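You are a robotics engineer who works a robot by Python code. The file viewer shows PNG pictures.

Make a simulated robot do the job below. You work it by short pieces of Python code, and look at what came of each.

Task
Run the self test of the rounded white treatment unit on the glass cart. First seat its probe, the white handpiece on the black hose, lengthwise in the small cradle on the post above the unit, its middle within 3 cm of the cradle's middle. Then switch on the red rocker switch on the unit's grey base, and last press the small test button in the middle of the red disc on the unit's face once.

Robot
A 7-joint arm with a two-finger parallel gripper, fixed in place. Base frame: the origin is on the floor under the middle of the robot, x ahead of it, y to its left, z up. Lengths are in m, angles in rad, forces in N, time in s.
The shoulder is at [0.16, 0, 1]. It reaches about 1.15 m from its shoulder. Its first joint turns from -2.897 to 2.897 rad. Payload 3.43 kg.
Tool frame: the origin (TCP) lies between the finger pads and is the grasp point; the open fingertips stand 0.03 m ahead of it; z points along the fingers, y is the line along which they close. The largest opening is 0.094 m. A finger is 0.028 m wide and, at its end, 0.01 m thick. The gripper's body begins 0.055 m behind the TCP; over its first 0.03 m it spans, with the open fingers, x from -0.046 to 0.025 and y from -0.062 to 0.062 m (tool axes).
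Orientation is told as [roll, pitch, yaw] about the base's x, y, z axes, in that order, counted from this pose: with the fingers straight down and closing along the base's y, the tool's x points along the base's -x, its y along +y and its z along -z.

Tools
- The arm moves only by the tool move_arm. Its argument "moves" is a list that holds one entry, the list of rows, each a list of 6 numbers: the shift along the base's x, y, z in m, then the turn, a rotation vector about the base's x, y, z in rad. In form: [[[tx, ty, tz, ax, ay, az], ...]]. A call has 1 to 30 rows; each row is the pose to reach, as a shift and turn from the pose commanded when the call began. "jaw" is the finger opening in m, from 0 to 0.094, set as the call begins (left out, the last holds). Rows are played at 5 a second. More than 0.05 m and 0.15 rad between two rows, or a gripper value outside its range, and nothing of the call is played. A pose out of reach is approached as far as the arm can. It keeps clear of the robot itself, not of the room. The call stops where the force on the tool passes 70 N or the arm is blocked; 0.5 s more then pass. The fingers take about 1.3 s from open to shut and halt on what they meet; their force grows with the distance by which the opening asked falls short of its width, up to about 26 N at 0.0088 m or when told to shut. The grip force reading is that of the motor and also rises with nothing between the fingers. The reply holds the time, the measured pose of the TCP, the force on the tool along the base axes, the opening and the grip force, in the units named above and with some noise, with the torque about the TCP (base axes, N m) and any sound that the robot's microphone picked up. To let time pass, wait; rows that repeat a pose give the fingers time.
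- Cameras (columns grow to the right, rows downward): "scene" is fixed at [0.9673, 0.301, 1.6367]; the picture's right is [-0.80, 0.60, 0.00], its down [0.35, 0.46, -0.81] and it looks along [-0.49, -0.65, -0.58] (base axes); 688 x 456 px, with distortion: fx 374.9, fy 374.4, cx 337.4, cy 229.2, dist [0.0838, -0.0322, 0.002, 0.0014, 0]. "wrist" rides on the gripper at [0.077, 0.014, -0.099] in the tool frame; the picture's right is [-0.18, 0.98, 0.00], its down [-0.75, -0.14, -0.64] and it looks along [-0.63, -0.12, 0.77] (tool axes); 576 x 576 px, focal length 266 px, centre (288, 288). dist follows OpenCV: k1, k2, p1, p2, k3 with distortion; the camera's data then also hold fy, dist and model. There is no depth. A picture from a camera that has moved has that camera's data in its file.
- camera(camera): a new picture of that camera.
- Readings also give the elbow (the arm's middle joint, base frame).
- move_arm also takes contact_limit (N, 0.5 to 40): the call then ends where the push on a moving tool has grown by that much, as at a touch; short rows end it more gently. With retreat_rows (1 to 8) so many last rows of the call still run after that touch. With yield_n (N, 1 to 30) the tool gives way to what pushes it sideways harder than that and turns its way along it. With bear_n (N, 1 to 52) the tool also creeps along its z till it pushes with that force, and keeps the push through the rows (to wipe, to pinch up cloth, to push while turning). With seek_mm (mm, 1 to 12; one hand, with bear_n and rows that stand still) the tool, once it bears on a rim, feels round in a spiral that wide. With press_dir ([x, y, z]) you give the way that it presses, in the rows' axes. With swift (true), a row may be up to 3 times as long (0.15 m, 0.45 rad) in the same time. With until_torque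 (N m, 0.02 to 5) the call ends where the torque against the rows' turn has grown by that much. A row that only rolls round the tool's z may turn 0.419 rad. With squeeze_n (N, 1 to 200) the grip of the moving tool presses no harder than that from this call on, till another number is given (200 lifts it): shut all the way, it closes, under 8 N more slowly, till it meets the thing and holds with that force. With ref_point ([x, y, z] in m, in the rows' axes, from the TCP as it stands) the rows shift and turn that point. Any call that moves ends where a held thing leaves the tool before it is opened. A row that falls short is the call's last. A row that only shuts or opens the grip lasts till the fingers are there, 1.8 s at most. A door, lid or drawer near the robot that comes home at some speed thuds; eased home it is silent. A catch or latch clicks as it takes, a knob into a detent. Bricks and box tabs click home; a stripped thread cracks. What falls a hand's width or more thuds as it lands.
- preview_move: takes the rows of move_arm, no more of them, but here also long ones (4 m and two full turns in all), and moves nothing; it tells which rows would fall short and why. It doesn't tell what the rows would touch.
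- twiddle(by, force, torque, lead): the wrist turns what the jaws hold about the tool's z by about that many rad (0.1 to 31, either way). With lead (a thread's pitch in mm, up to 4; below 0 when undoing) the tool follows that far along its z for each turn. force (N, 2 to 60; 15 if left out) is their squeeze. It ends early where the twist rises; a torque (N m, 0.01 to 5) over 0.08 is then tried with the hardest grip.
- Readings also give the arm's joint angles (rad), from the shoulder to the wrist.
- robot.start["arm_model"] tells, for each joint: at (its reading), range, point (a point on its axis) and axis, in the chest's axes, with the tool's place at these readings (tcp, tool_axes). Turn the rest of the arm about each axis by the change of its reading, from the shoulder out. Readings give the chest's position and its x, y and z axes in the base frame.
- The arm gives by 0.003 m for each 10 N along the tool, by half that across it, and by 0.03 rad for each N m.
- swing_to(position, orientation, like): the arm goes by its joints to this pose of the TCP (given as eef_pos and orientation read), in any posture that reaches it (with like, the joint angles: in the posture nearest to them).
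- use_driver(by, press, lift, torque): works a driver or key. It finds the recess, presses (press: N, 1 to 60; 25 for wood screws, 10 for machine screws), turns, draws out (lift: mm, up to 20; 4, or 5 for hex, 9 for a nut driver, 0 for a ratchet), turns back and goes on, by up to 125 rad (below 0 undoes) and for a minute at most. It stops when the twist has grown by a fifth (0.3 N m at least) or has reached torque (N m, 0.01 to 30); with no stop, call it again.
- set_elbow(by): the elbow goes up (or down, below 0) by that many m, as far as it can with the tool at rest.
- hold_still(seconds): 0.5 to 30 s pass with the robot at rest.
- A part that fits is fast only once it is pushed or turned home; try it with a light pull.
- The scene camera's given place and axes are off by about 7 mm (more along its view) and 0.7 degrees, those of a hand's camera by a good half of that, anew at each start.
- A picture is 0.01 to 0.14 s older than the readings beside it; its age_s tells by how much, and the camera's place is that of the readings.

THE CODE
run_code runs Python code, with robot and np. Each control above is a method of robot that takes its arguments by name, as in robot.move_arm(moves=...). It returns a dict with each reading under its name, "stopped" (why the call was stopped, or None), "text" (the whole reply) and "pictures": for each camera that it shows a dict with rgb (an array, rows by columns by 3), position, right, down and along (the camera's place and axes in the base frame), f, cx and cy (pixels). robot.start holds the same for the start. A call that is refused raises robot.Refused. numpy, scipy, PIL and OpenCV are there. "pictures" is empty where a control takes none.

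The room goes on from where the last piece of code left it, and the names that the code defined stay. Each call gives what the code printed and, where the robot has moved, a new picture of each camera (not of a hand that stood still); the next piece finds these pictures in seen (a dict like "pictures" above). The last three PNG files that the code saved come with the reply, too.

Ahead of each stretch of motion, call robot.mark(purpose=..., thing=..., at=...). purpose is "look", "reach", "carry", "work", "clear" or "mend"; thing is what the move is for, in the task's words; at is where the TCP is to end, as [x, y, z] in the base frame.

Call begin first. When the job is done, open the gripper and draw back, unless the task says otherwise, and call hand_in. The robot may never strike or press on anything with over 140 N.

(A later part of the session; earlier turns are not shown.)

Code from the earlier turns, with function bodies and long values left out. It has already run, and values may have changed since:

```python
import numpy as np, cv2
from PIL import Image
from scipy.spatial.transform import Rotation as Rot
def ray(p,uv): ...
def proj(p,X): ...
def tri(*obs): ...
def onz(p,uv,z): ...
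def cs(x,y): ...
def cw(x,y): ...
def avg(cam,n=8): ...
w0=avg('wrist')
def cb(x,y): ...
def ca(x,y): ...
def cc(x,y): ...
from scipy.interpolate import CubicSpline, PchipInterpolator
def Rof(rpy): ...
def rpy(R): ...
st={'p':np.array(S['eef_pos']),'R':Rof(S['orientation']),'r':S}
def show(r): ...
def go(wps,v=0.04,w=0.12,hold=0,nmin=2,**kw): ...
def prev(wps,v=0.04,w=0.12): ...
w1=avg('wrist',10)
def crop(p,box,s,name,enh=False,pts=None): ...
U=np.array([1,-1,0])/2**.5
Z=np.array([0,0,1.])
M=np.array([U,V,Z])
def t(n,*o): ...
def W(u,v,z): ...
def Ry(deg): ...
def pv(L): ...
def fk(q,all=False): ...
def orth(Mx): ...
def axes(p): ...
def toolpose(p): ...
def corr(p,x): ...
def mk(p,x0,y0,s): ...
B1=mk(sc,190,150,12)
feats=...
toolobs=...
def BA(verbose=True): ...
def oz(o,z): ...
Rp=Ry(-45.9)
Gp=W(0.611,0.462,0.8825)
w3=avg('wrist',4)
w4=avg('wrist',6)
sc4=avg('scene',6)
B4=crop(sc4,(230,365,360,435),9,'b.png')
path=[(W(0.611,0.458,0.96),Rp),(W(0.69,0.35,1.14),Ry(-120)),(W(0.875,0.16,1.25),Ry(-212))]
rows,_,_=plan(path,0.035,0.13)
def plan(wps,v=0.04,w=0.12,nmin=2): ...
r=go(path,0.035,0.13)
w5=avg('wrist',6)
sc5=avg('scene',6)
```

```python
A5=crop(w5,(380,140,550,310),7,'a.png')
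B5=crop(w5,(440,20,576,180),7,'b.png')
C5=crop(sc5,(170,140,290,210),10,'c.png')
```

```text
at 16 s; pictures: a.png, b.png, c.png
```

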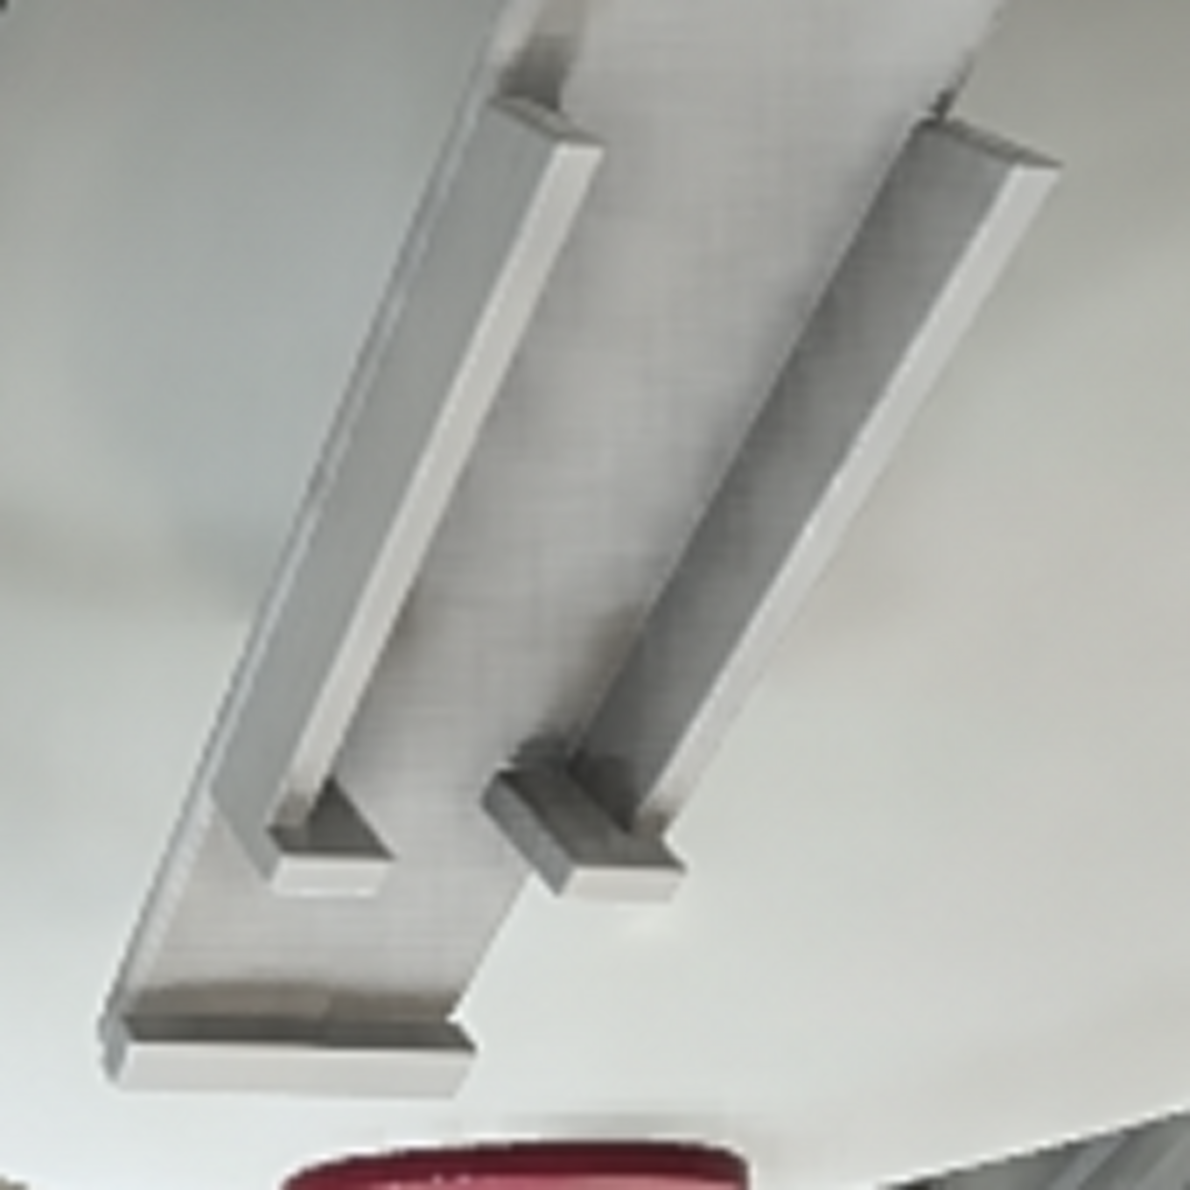

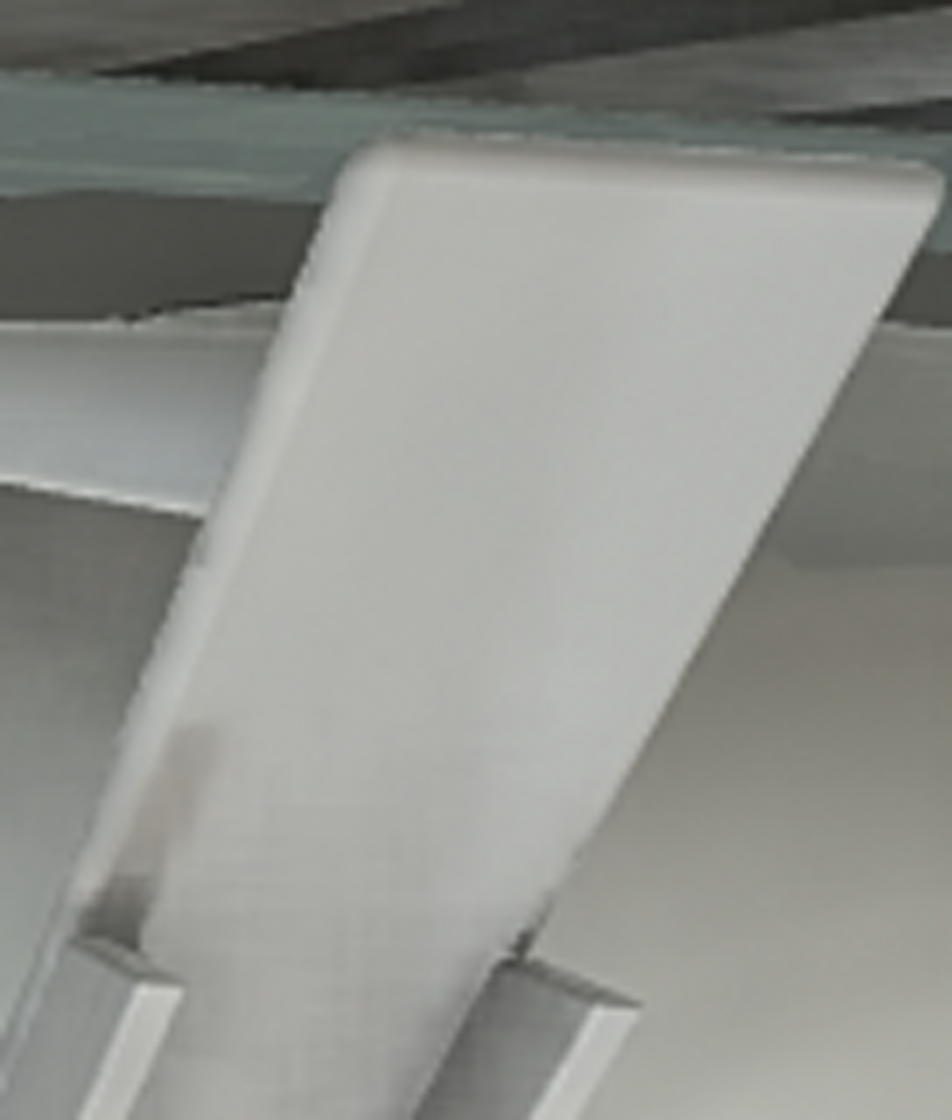

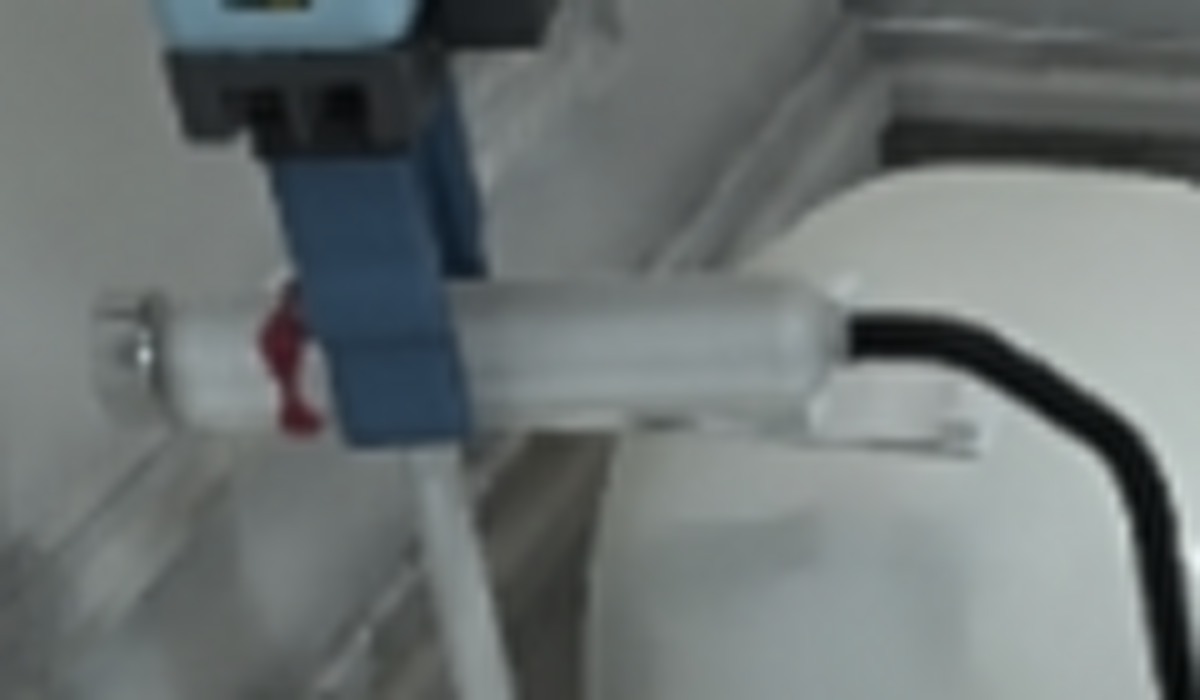

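```python
feats['lipN'].append(A5(125,1063)); feats['lipF'].append(A5(466,1072))
feats['tabNo'].append(A5(279,874)); feats['tabNi'].append(A5(386,877))
feats['tabFi'].append(A5(566,883)); feats['tabFo'].append(A5(679,886))
feats['wallN'].append(A5(581,145)); feats['wallF'].append(A5(1040,166))
feats['tcorner'].append(mk(w5,20,60,3)(381,447))
feats['plateRN']=[B5(360,138),B1(122,358)]; feats['plateRF']=[B5(952,165),B1(218,260)]
toolobs+= [(C5(347,445),w5,(1,-1,1)),(C5(465,440),w5,(-1,-1,1))]
cal,P=BA()
zw=(P['wallN'][2]+P['wallF'][2])/2; ztab=np.mean([P[k][2] for k in P if k.startswith('tab')])
for n,q in dict(Ni_r=(604,147),Ni_f=(305,828),No_r=(557,142),No_f=(270,826),Fi_r=(1016,163),Fi_f=(632,835),Fo_r=(1064,167),Fo_f=(665,838)).items(): print(n,oz(A5(*q),zw))
for n,q in dict(tNi=(395,860),tFi=(574,866),tNo=(284,856),tFo=(688,870)).items(): print(n,oz(A5(*q),ztab))
for z in (1.144,1.146,1.148,1.15): print(z,oz(A5(918,122),z),oz(A5(490,100),z),oz(A5(498,772),z))
tp,R=toolpose(w5); print(M@tp,rpy(R),M@st['r']['eef_pos'])
# probe ends in the tool frame (plane y=0)
def intool(o,wp):
    tp,R=toolpose(wp); a,d=ray(corr(o[0],cal),o[1]); a=R.T@(a-tp); d=R.T@d; return a-d*a[1]/d[1]
print('hose end',intool(C5(848,338),w5),'head',intool(C5(108,358),w5),'hose',intool(C5(950,337),w5),intool(C5(1120,440),w5),intool(C5(1170,690),w5))
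print('hose end',intool(B4(272,262),w4))
```

```text
[ 0.002  -0.0001 -0.0056 -0.0051  0.0015 -0.0018 -0.0027 -0.0025 -0.0011
 -0.0067 -0.0021 -0.0015  0.0136  0.0302] rms 1.1865547933087353
button [ 0.6702 -0.1099  1.0655] [[0.1, 0.2], [0.1, 0.2], [-0.2, 0.1]]
tcorner [0.7226 0.43   0.8475] [[-0.2, -0.1], [-0.1, 0.2], [0.3, -0.0], [-0.9, -0.1]]
tcorner2 [0.326  0.4289 0.8455] [[-0.1, 0.0], [0.2, -0.2]]
box1 [0.4077 0.4849 0.9224] [[-0.1, -0.0], [0.2, -0.2]]
box2 [0.5038 0.486  0.9232] [[0.1, 0.0], [-0.2, 0.3]]
cartFL [ 0.5279 -0.3669  0.8244] [[-0.2, 0.2], [0.8, -0.2], [-0.4, 0.4]]
cartBR [1.0007 0.0877 0.8297] [[-0.1, -0.1], [-0.0, -0.3]]
rocker [ 0.5406 -0.1912  0.872 ] [[0.4, 0.1], [0.5, 0.0], [-0.2, 0.5]]
lipN [0.7882 0.044  1.1531] [[-0.4, 0.0], [-0.3, 0.0], [-0.2, 0.1]]
lipF [ 0.7884 -0.0058  1.1528] [[-0.6, 0.4], [-0.1, 0.3], [-0.3, 0.2]]
tabNi [0.8332 0.0315 1.1698] [[0.1, -0.4], [-0.2, -0.1], [0.1, -0.0]]
tabNo [0.8336 0.0452 1.1704] [[-0.1, -0.3], [-0.1, -0.7], [-0.1, -0.1]]
tabFo [ 0.8338 -0.0042  1.1701] [[0.0, 0.2], [0.3, 0.1], [-0.0, -0.0]]
tabFi [0.834  0.01   1.1706] [[0.4, -0.2], [0.4, -0.3], [0.1, -0.2]]
wallF [ 0.9137 -0.0012  1.1647] [[0.9, -0.4], [-0.0, 0.6], [0.4, 0.1]]
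wallN [0.9134 0.0435 1.1643] [[0.2, 0.1], [0.4, -0.0], [0.0, -0.1]]
bandN [0.5853 0.4736 0.8757] [[-0.0, -0.0], [-0.1, -0.0]]
bandF [0.5854 0.4502 0.8751] [[-0.0, -0.0], [-0.1, -0.0]]
hose [0.707  0.4599 0.862 ] [[0.1, 0.2], [0.1, 0.0]]
plateRN [0.9726 0.0476 1.1484] [[-0.0, -0.0], [0.0, -0.0]]
plateRF [ 0.9735 -0.003   1.1466] [[0.1, 0.1], [-0.3, 0.2]]
[ 0.1  0.7 -0.2 -0.1 -0.3 -0.6  0.4 -0.2  0.6 -2.   1.1 -1.5  0.7 -0.5
  0.  -1.4 -0.1 -0.8 -0.3  1.  -4.1  8.5 -2.8  8.5]
Ni_r [0.9134 0.0414 1.1645]
Ni_f [0.8363 0.0406 1.1645]
No_r [0.9136 0.0461 1.1645]
No_f [0.8363 0.0449 1.1645]
Fi_r [0.9138 0.0014 1.1645]
Fi_f [0.8371 0.0003 1.1645]
Fo_r [ 0.9137 -0.0034  1.1645]
Fo_f [ 0.8368 -0.004   1.1645]
tNi [0.8359 0.0318 1.1702]
tFi [0.8361 0.01   1.1702]
tNo [0.8359 0.0453 1.1702]
tFo [ 0.8361 -0.004   1.1702]
1.144 [ 0.9125 -0.0034  1.144 ] [0.9124 0.0422 1.144 ] [0.8329 0.0052 1.144 ]
1.146 [ 0.9129 -0.0018  1.146 ] [0.9129 0.0434 1.146 ] [0.8341 0.0067 1.146 ]
1.148 [ 0.9134 -0.0002  1.148 ] [0.9133 0.0445 1.148 ] [0.8353 0.0082 1.148 ]
1.15 [0.9138 0.0014 1.15  ] [0.9137 0.0457 1.15  ] [0.8365 0.0097 1.15  ]
[0.8752 0.1598 1.2497] [ 0.0054 -0.0028  2.5861] [0.8755 0.1609 1.2493]
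hose end [-0.0976  0.      0.0226] head [0.0689 0.     0.0207] hose [-0.1211  0.      0.0233] [-0.1582  0.      0.0528] [-0.1641  0.      0.1251]
hose end [-0.0981  0.      0.0197]
at 16 s; pictures: none, as the robot has not moved
```

```python
toolobs=toolobs[:-2]; cal,P=BA(False); print(cal)
for k in P:
    if k[:3] in('tab','wal','lip','pla','but','roc'): print(k,M@P[k])
Rs_=Ry(-224.5)
vc=np.mean([(M@P[k])[1] for k in ('wallN','wallF','tabNi','tabFi','tabNo','tabFo','plateRN','plateRF')]); print(vc)
path=[(W(0.92,0.05,1.24),Rs_),(W(0.938,vc,1.213),Rs_)]
prev(path,0.025)
robot.mark(purpose='carry',thing='probe',at=W(0.935,vc,1.185).tolist())
r=go(path,0.025)
w6=avg('wrist',6); sc6=avg('scene',6)
print(M@r['eef_pos'],M@toolpose(w6)[0],np.degrees(rpy(toolpose(w6)[1])))
outl=[[P['plateRN'],P['plateRF'],W(0.9137,-0.003,1.149)],[P['plateRN'],W(0.9137,0.046,1.149)]]
A6=crop(w6,(170,90,390,350),4,'a.png',pts=outl)
C6=crop(sc6,(170,120,290,210),10,'c.png')
```

```text
[ 0.0019 -0.0001 -0.0056 -0.0054  0.002  -0.001  -0.0012 -0.0056 -0.0012
 -0.0095 -0.0035 -0.0005  0.0136  0.0302]
button [ 0.6703 -0.1096  1.0655]
rocker [ 0.5407 -0.1909  0.8714]
lipN [0.7882 0.044  1.1534]
lipF [ 0.7883 -0.0057  1.1531]
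tabNi [0.8332 0.0315 1.1701]
tabNo [0.8335 0.0452 1.1706]
tabFo [ 0.8337 -0.0041  1.1704]
tabFi [0.834  0.0101 1.1708]
wallF [ 0.9136 -0.0012  1.1649]
wallN [0.9134 0.0436 1.1646]
plateRN [0.9725 0.0478 1.149 ]
plateRF [ 0.9734 -0.0028  1.147 ]
0.02124098082805534
8 every row is in reach
{'stopped': None, 'time_s': 17.7, 'eef_pos': [0.6799, -0.6491, 1.2105], 'orientation': [0.004, -0.006, 2.369], 'wrist_force': [-0.4, -0.1, -1.7], 'wrist_torque': [-0.05, -0.06, -0.02], 'opening': 0.0317, 'finger_force': 26.0, 'joint angles': [0.833, 0.869, -0.232, 0.513, 0.175, 1.773, 2.967], 'elbow': [0.4265, -0.3085, 1.2892]}
  > joints allow a turn about the tool's z of: [0.0, -6.109]
[0.9397 0.0218 1.2105] [0.939  0.0216 1.2112] [  0.2405  -0.3125 135.5875]
at 18 s; pictures: scene, wrist, a.png, c.png
```

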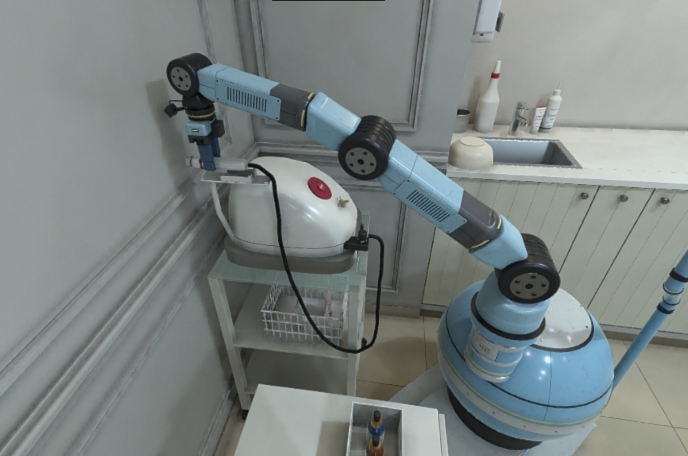

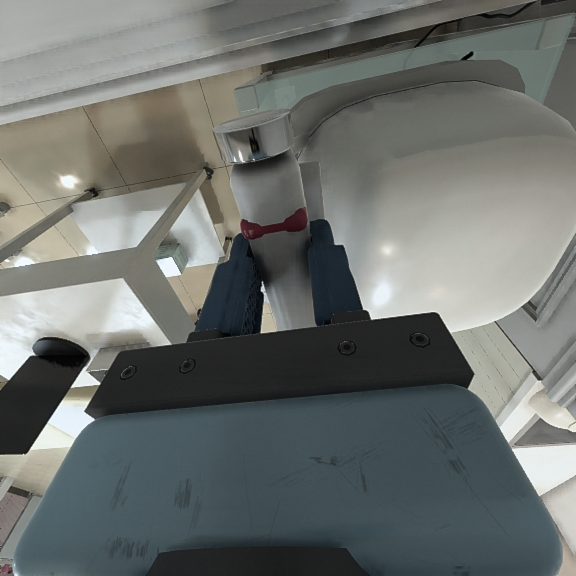

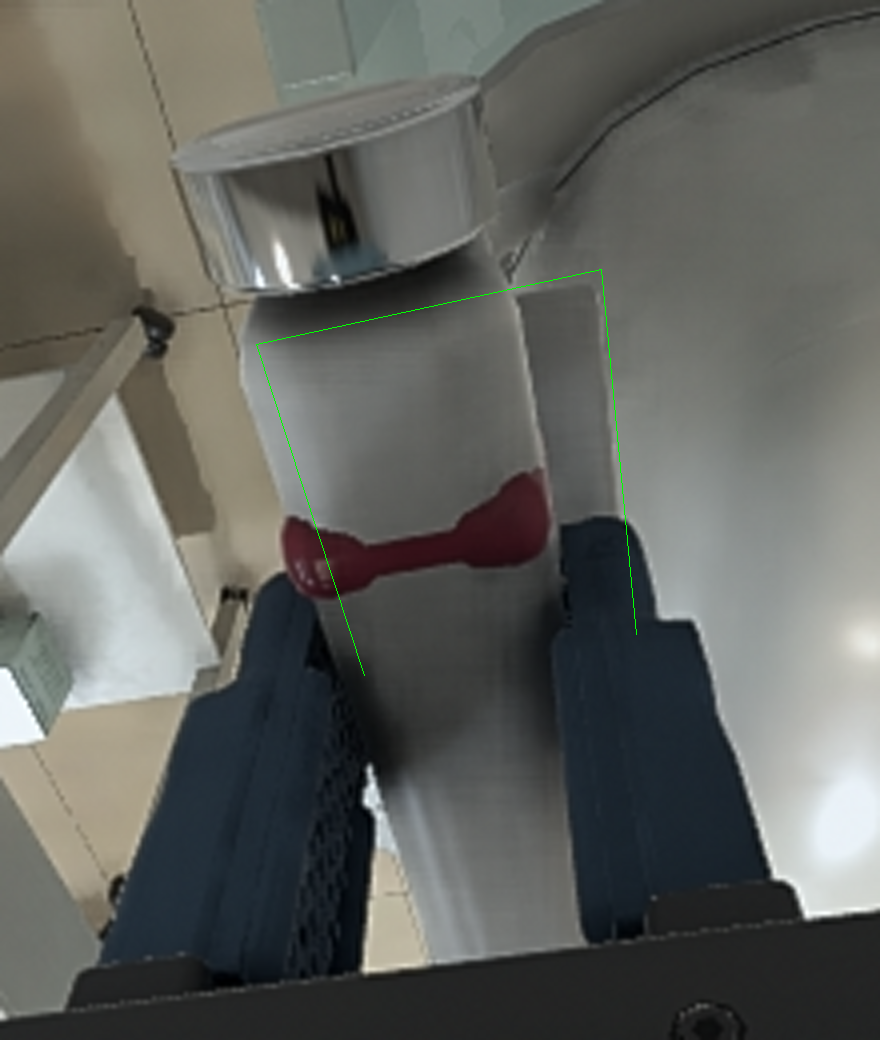

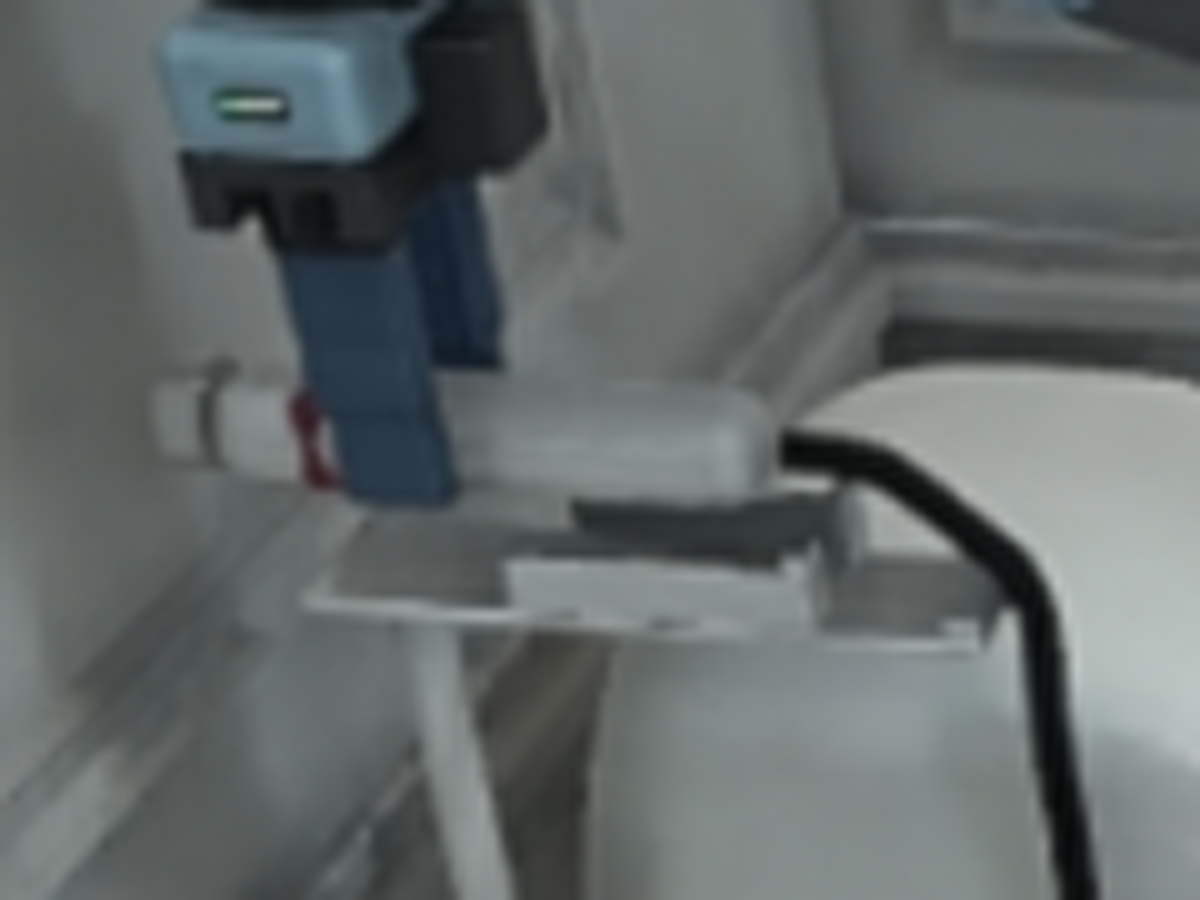

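```python
he=intool(C6(780,450),w6); tp,R=toolpose(w6); print(he,M@(tp+R@he))
r=go([(W(0.9365,vc,1.183),Rs_)],v=0.005,contact_limit=4)
w7=avg('wrist',6); sc7=avg('scene',6)
print(M@r['eef_pos'],M@toolpose(w7)[0],np.degrees(rpy(toolpose(w7)[1])))
A7=crop(w7,(170,90,390,350),4,'a.png')
C7=crop(sc7,(170,120,290,210),10,'c.png')
```

```text
[-0.0966  0.      0.0222] [0.8423 0.0205 1.1895]
{'stopped': "stopped in row 8: the force on the tool changed by as much as was asked; the commanded pose now lies on the row's line, as far along as the tool got", 'time_s': 20.1, 'eef_pos': [0.6778, -0.6462, 1.1869], 'orientation': [0.001, -0.012, 2.368], 'wrist_force': [-0.1, 0.4, 2.1], 'wrist_torque': [0.22, 0.21, -0.01], 'opening': 0.0317, 'finger_force': 26.0, 'joint angles': [0.817, 0.833, -0.237, 0.644, 0.171, 1.689, 2.953], 'elbow': [0.4225, -0.2953, 1.3043]}
  > joints allow a turn about the tool's z of: [0.0, -6.283]
  > stopped in row 8: the force on the tool changed by as much as was asked; the commanded pose now lies on the row's line, as far along as the tool got
[0.9362 0.0223 1.1869] [0.9367 0.0214 1.1871] [  0.1052  -0.6772 135.5743]
at 20 s; pictures: scene, wrist, a.png, c.png
```

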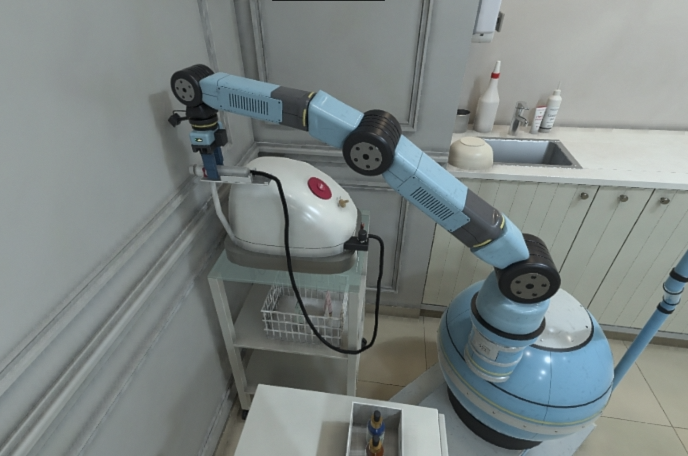

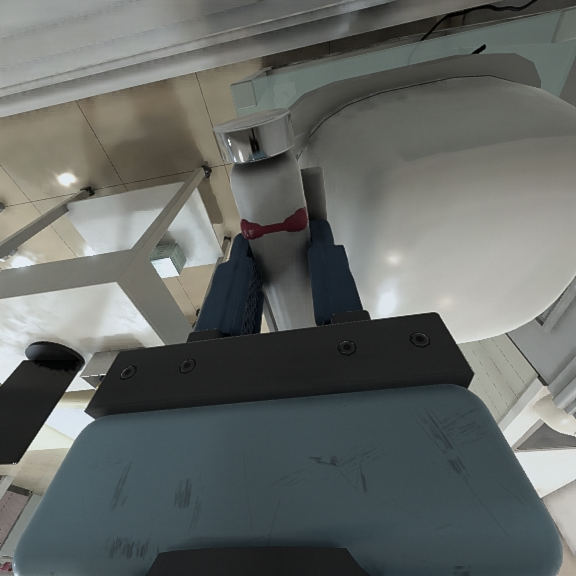

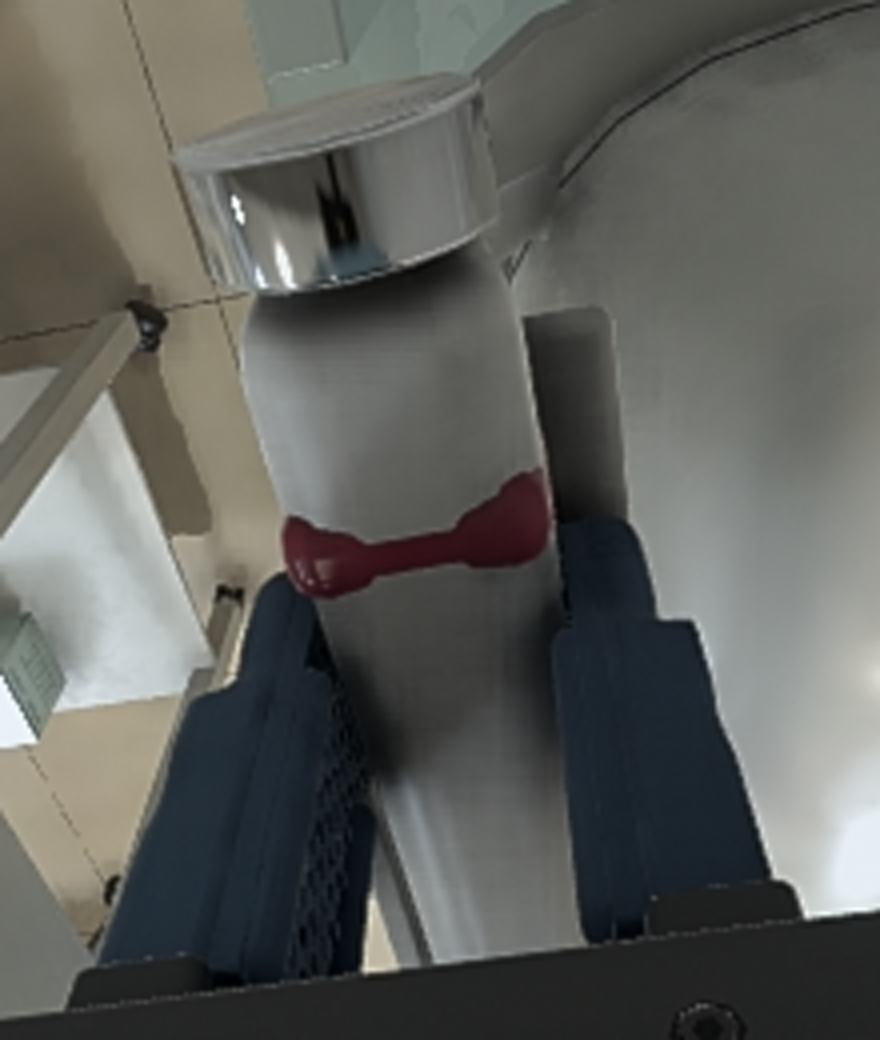

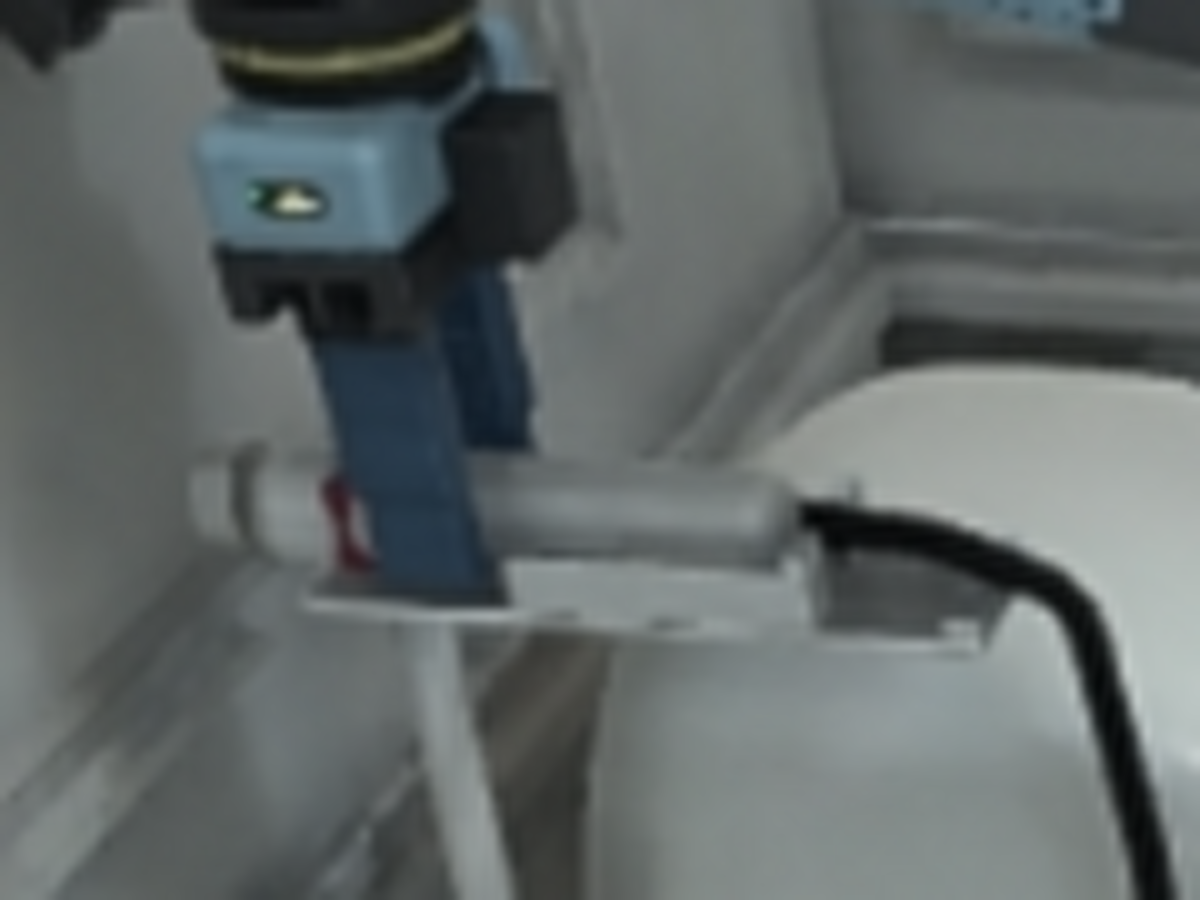

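```python
he=intool(C7(798,512),w7); tp,R=toolpose(w7); print(he,M@(tp+R@he))
robot.mark(purpose='work',thing='probe in the cradle',at=W(0.932,vc,1.187).tolist())
r=go([(st['p']+W(-0.005,0,0),None)],v=0.002,contact_limit=4)
w8=avg('wrist',6); sc8=avg('scene',6)
print(M@r['eef_pos'],M@r['wrist_force'],M@toolpose(w8)[0],np.degrees(rpy(toolpose(w8)[1])))
C8=crop(sc8,(170,120,290,210),10,'c.png')
D=crop(w0,(262,143,290,171),36,'a.png')
E=crop(w1,(114,30,146,58),32,'b.png')
```

```text
[-0.0964  0.      0.017 ] [0.84   0.0204 1.1712]
{'stopped': "stopped in row 4: the force on the tool changed by as much as was asked; the commanded pose now lies on the row's line, as far along as the tool got", 'time_s': 21.7, 'eef_pos': [0.6753, -0.6434, 1.1869], 'orientation': [0.004, -0.009, 2.371], 'wrist_force': [3.0, -2.8, 1.1], 'wrist_torque': [0.07, 0.12, -0.01], 'opening': 0.0315, 'finger_force': 26.3, 'joint angles': [0.81, 0.808, -0.241, 0.691, 0.169, 1.663, 2.95], 'elbow': [0.4236, -0.2894, 1.3158]}
  > joints allow a turn about the tool's z of: [0.0, -6.283]
  > stopped in row 4: the force on the tool changed by as much as was asked; the commanded pose now lies on the row's line, as far along as the tool got
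[0.9325 0.0226 1.1869] [4.1012 0.1414 1.1   ] [0.9312 0.0225 1.1871] [  0.3215  -0.5082 135.5819]
at 22 s; pictures: scene, wrist, c.png, a.png, b.png
```

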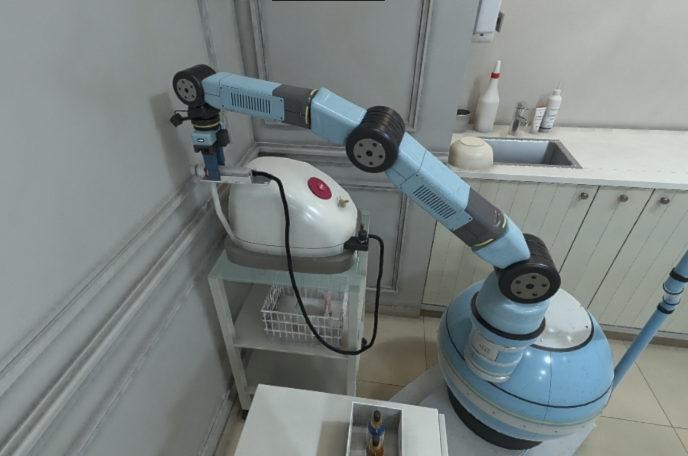

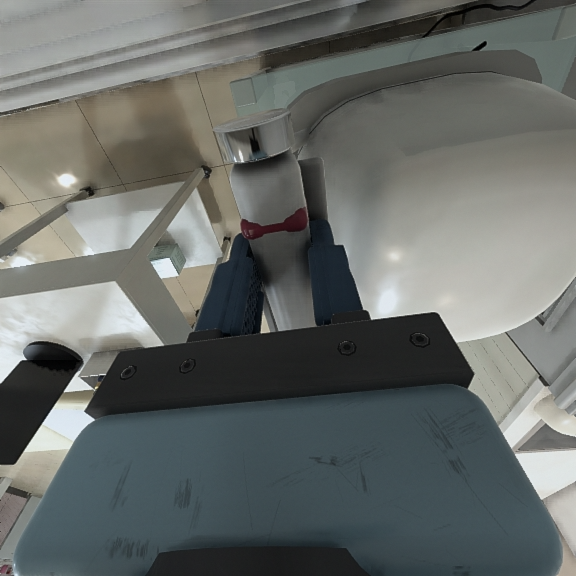

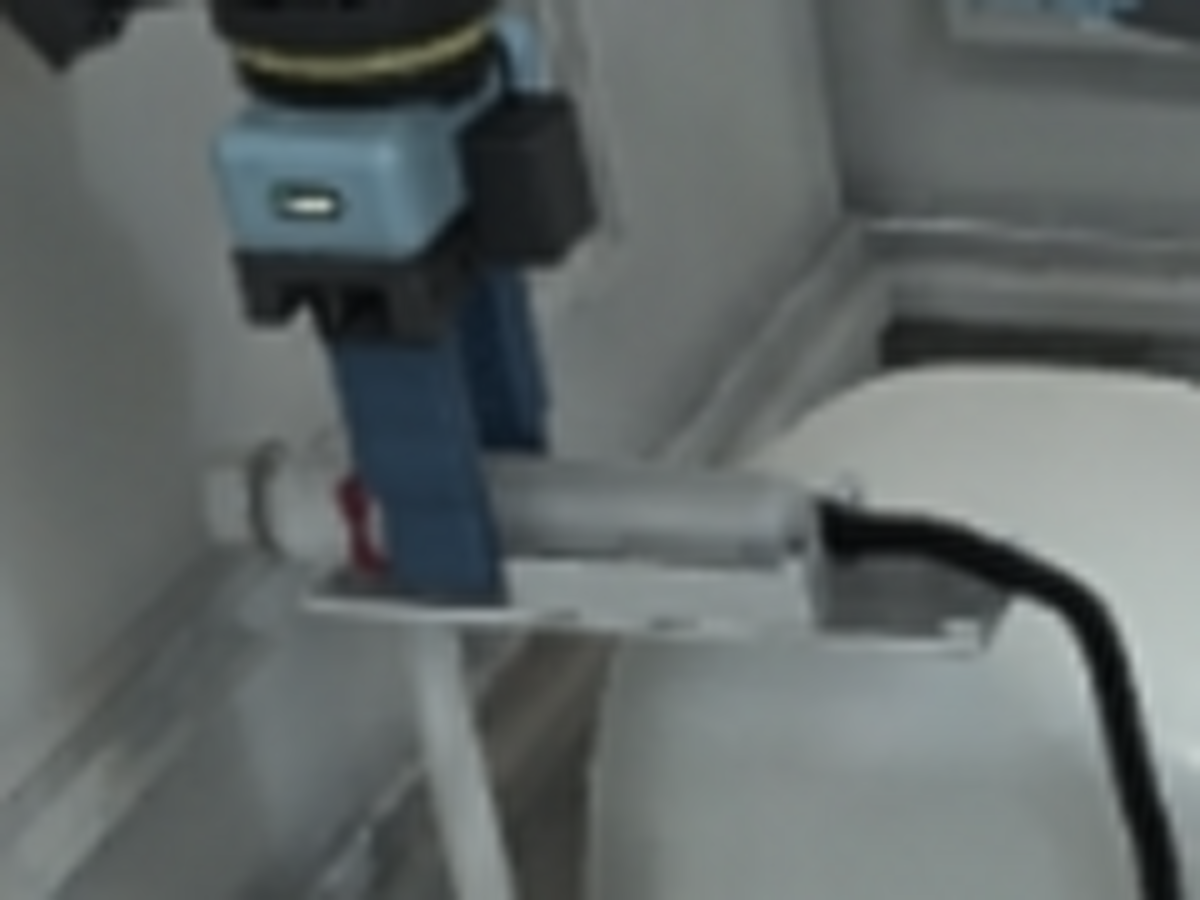

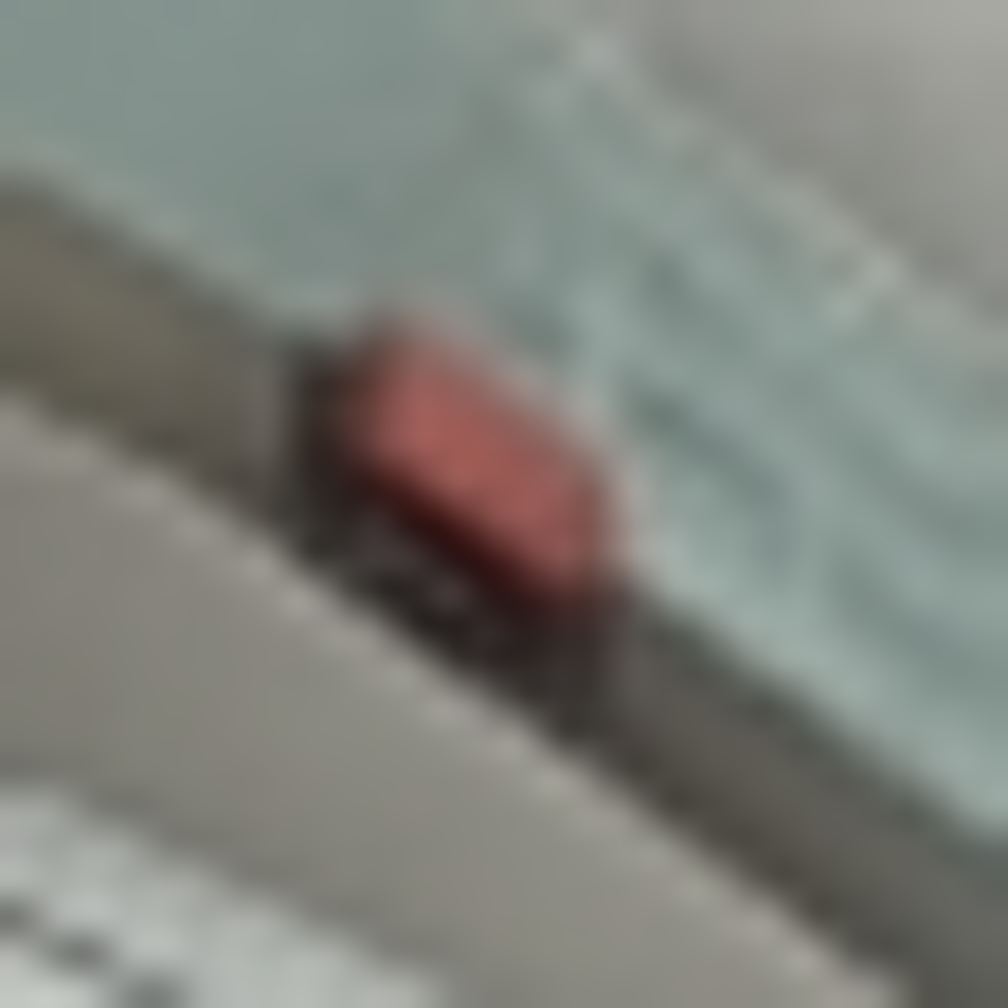

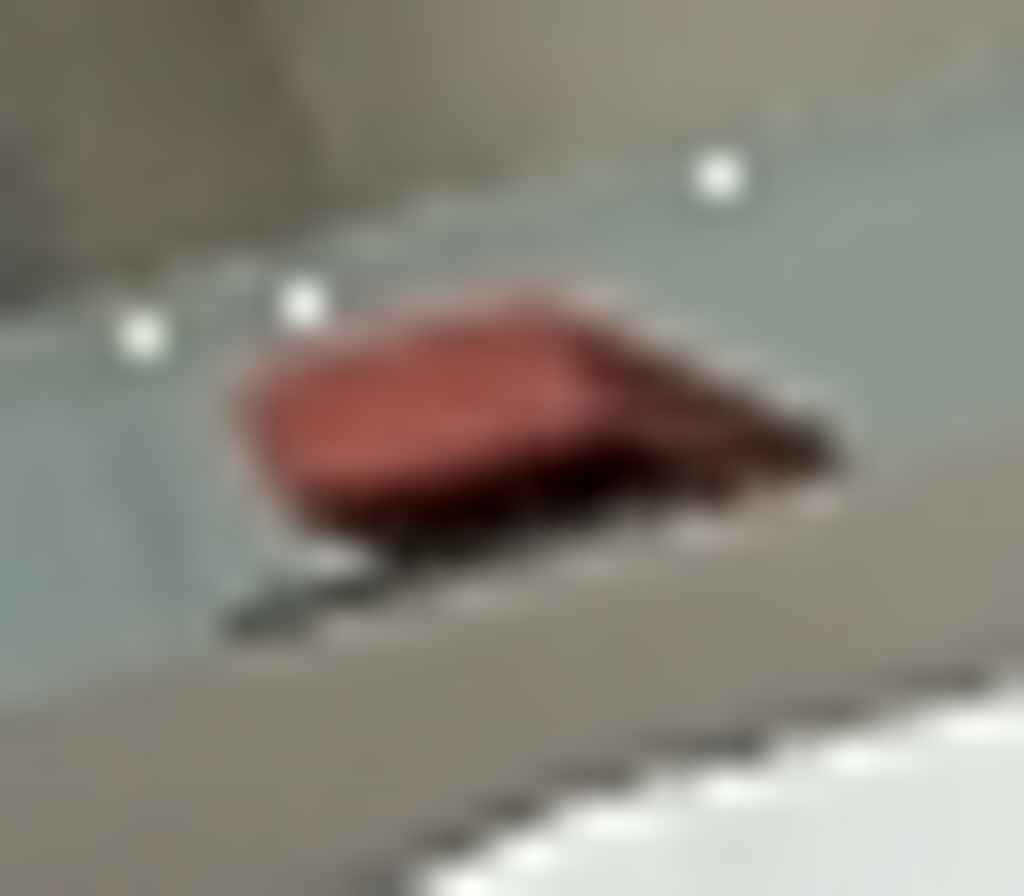

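```python
up=W(0.915,0.02,1.275)
robot.mark(purpose='clear',thing='probe',at=up.tolist())
r=robot.move_arm(moves=[[[0]*6]],jaw=0.06); show(r)
r=go([(W(0.931,0.022,1.23),None),(up,Ry(-222))],v=0.025)
w9=avg('wrist',6); sc9=avg('scene',6)
A9=crop(w9,(190,50,410,330),4,'a.png')
C9=crop(sc9,(170,120,290,210),10,'c.png')
```

```text
{'stopped': None, 'time_s': 22.4, 'eef_pos': [0.6745, -0.6435, 1.187], 'orientation': [0.003, 0.0, 2.37], 'wrist_force': [0.2, 0.1, 0.3], 'wrist_torque': [-0.01, 0.01, 0.0], 'opening': 0.0604, 'finger_force': 0.1, 'joint angles': [0.81, 0.799, -0.241, 0.707, 0.169, 1.648, 2.948], 'elbow': [0.4183, -0.2881, 1.317]}
  > mean force: [0.67, -0.61, 0.2]
  > joints allow a turn about the tool's z of: [0.0, -6.283]
{'stopped': None, 'time_s': 23.9, 'eef_pos': [0.6604, -0.6313, 1.2752], 'orientation': [-0.004, 0.006, 2.403], 'wrist_force': [-0.2, -0.2, 0.0], 'wrist_torque': [-0.02, 0.01, -0.03], 'opening': 0.0604, 'finger_force': 0.2, 'joint angles': [0.848, 0.836, -0.236, 0.426, 0.188, 1.883, 2.932], 'elbow': [0.4172, -0.3056, 1.3028]}
  > joints allow a turn about the tool's z of: [0.0, -6.109]
at 24 s; pictures: scene, wrist, a.png, c.png
```

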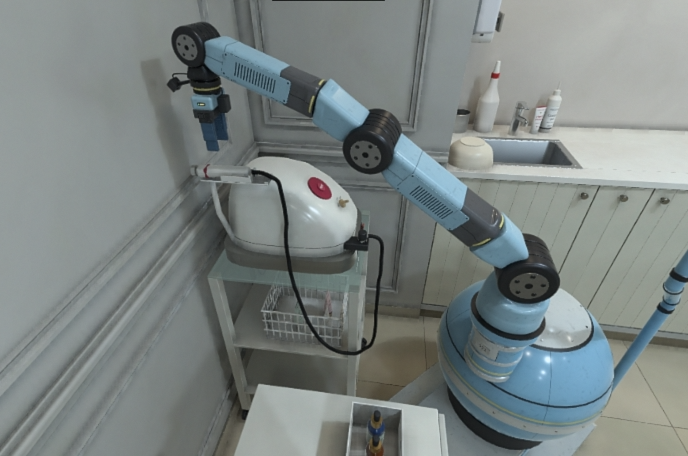

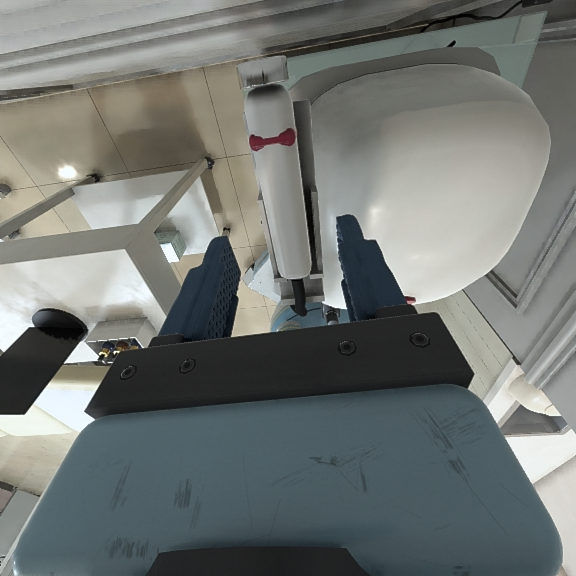

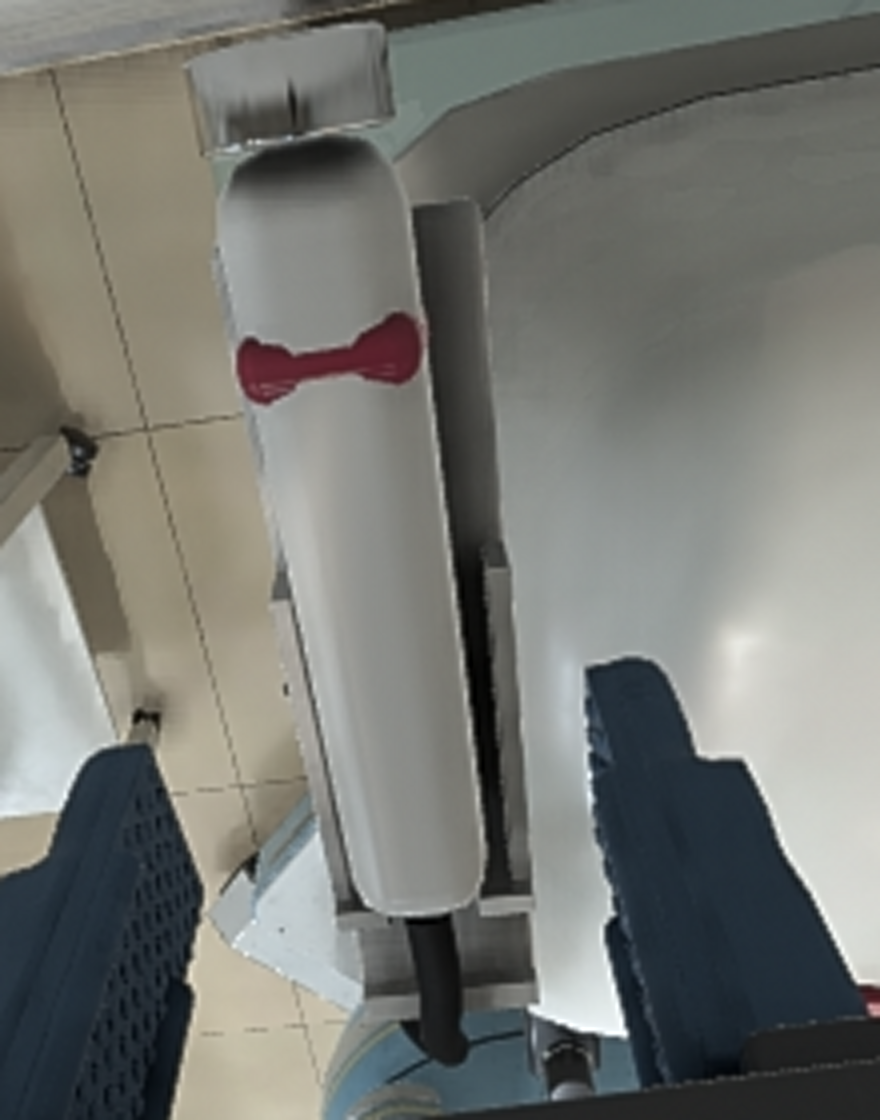

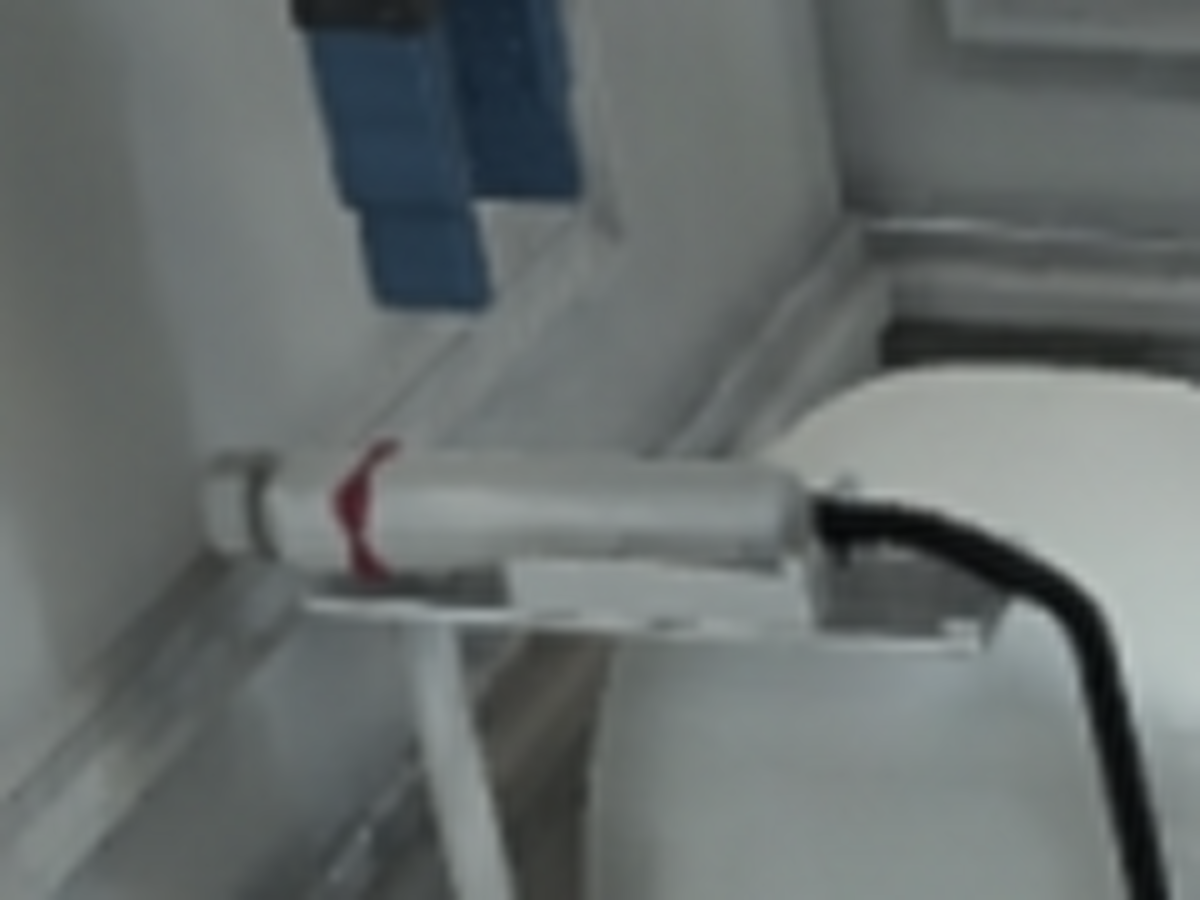

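```python
def Rt(a):
    a=np.radians(a); z=U*np.sin(a)-Z*np.cos(a); x=U*np.cos(a)+Z*np.sin(a); return np.array([x,np.cross(z,x),z]).T
tp,R=toolpose(w9); st['p']=(tp+st['r']['eef_pos'])/2; st['R']=orth(R+Rof(st['r']['orientation']))
path=[(W(0.62,-0.13,1.21),Rt(28)),(W(0.48,-0.185,1.05),Rt(50)),(W(0.46,-0.191,0.90),Rt(60))]
rows,_,_=plan(path,0.04,0.1); pr=robot.preview_move(moves=[rows.tolist()]); print(len(rows),pr['text'])
if 'every row' in pr['text']:
    robot.mark(purpose='reach',thing='red rocker switch',at=W(0.50,-0.191,0.871).tolist())
    r=go(path,0.04,0.1,jaw=0.0)
    w10=avg('wrist',6); sc10=avg('scene',6)
    print(M@r['eef_pos'],proj(corr(w10,cal),P['rocker']))
    A10=crop(w10,(200,90,380,290),6,'a.png')
```

```text
19 would fall short: row 19 (row 19: joint 4 at its end (1 is at the shoulder); short by 0.021 m and 0.017 rad; no clear posture reaches the last pose from here; it does with the tool turned by [0.087, -0.087, 0.227] rad about the base axes)
at 24 s; pictures: scene, wrist
```

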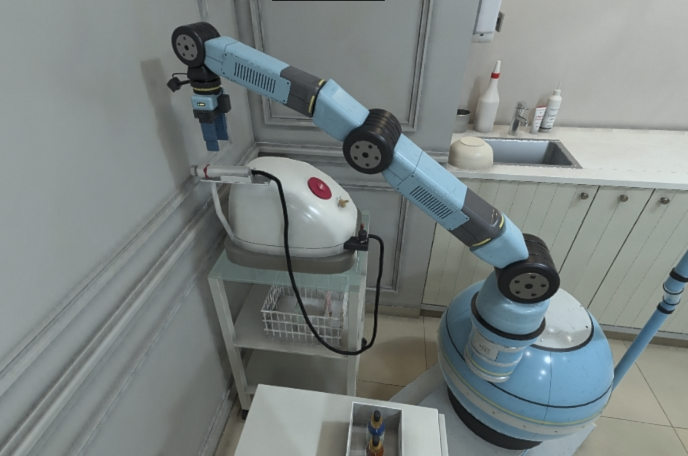

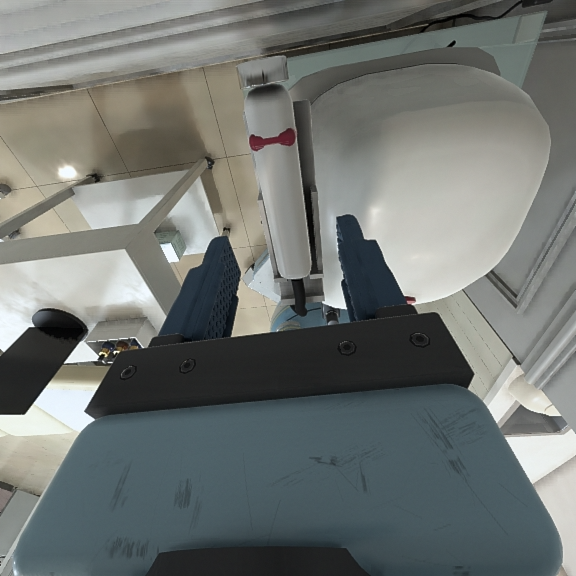

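```python
path=[(W(0.62,-0.14,1.21),Rt(20)),(W(0.485,-0.19,1.05),Rt(38)),(W(0.48,-0.191,0.91),Rt(45))]
rows,_,_=plan(path,0.04,0.1); pr=robot.preview_move(moves=[rows.tolist()]); print(len(rows),pr['text'])
if 'every row' in pr['text']:
    robot.mark(purpose='reach',thing='red rocker switch',at=W(0.50,-0.191,0.88).tolist())
    r=go(path,0.04,0.1,jaw=0.0)
    w10=avg('wrist',6); sc10=avg('scene',6)
    print(M@r['eef_pos'],proj(corr(w10,cal),P['rocker']))
    A10=crop(w10,(200,110,360,290),6,'a.png')
```

```text
19 every row is in reach
{'stopped': None, 'time_s': 28.7, 'eef_pos': [0.2036, -0.4752, 0.9088], 'orientation': [0.008, 0.784, 2.365], 'wrist_force': [-0.2, -0.5, -0.5], 'wrist_torque': [0.04, -0.05, 0.01], 'opening': 0.0, 'finger_force': 18.8, 'joint angles': [1.253, 0.358, -0.529, 2.499, 1.836, 0.805, 0.515], 'elbow': [0.2028, -0.206, 1.4527]}
  > joints allow a turn about the tool's z of: [2.443, -3.491]
[ 0.48   -0.1921  0.9088] [276.0496 196.3182]
at 29 s; pictures: scene, wrist, a.png
```

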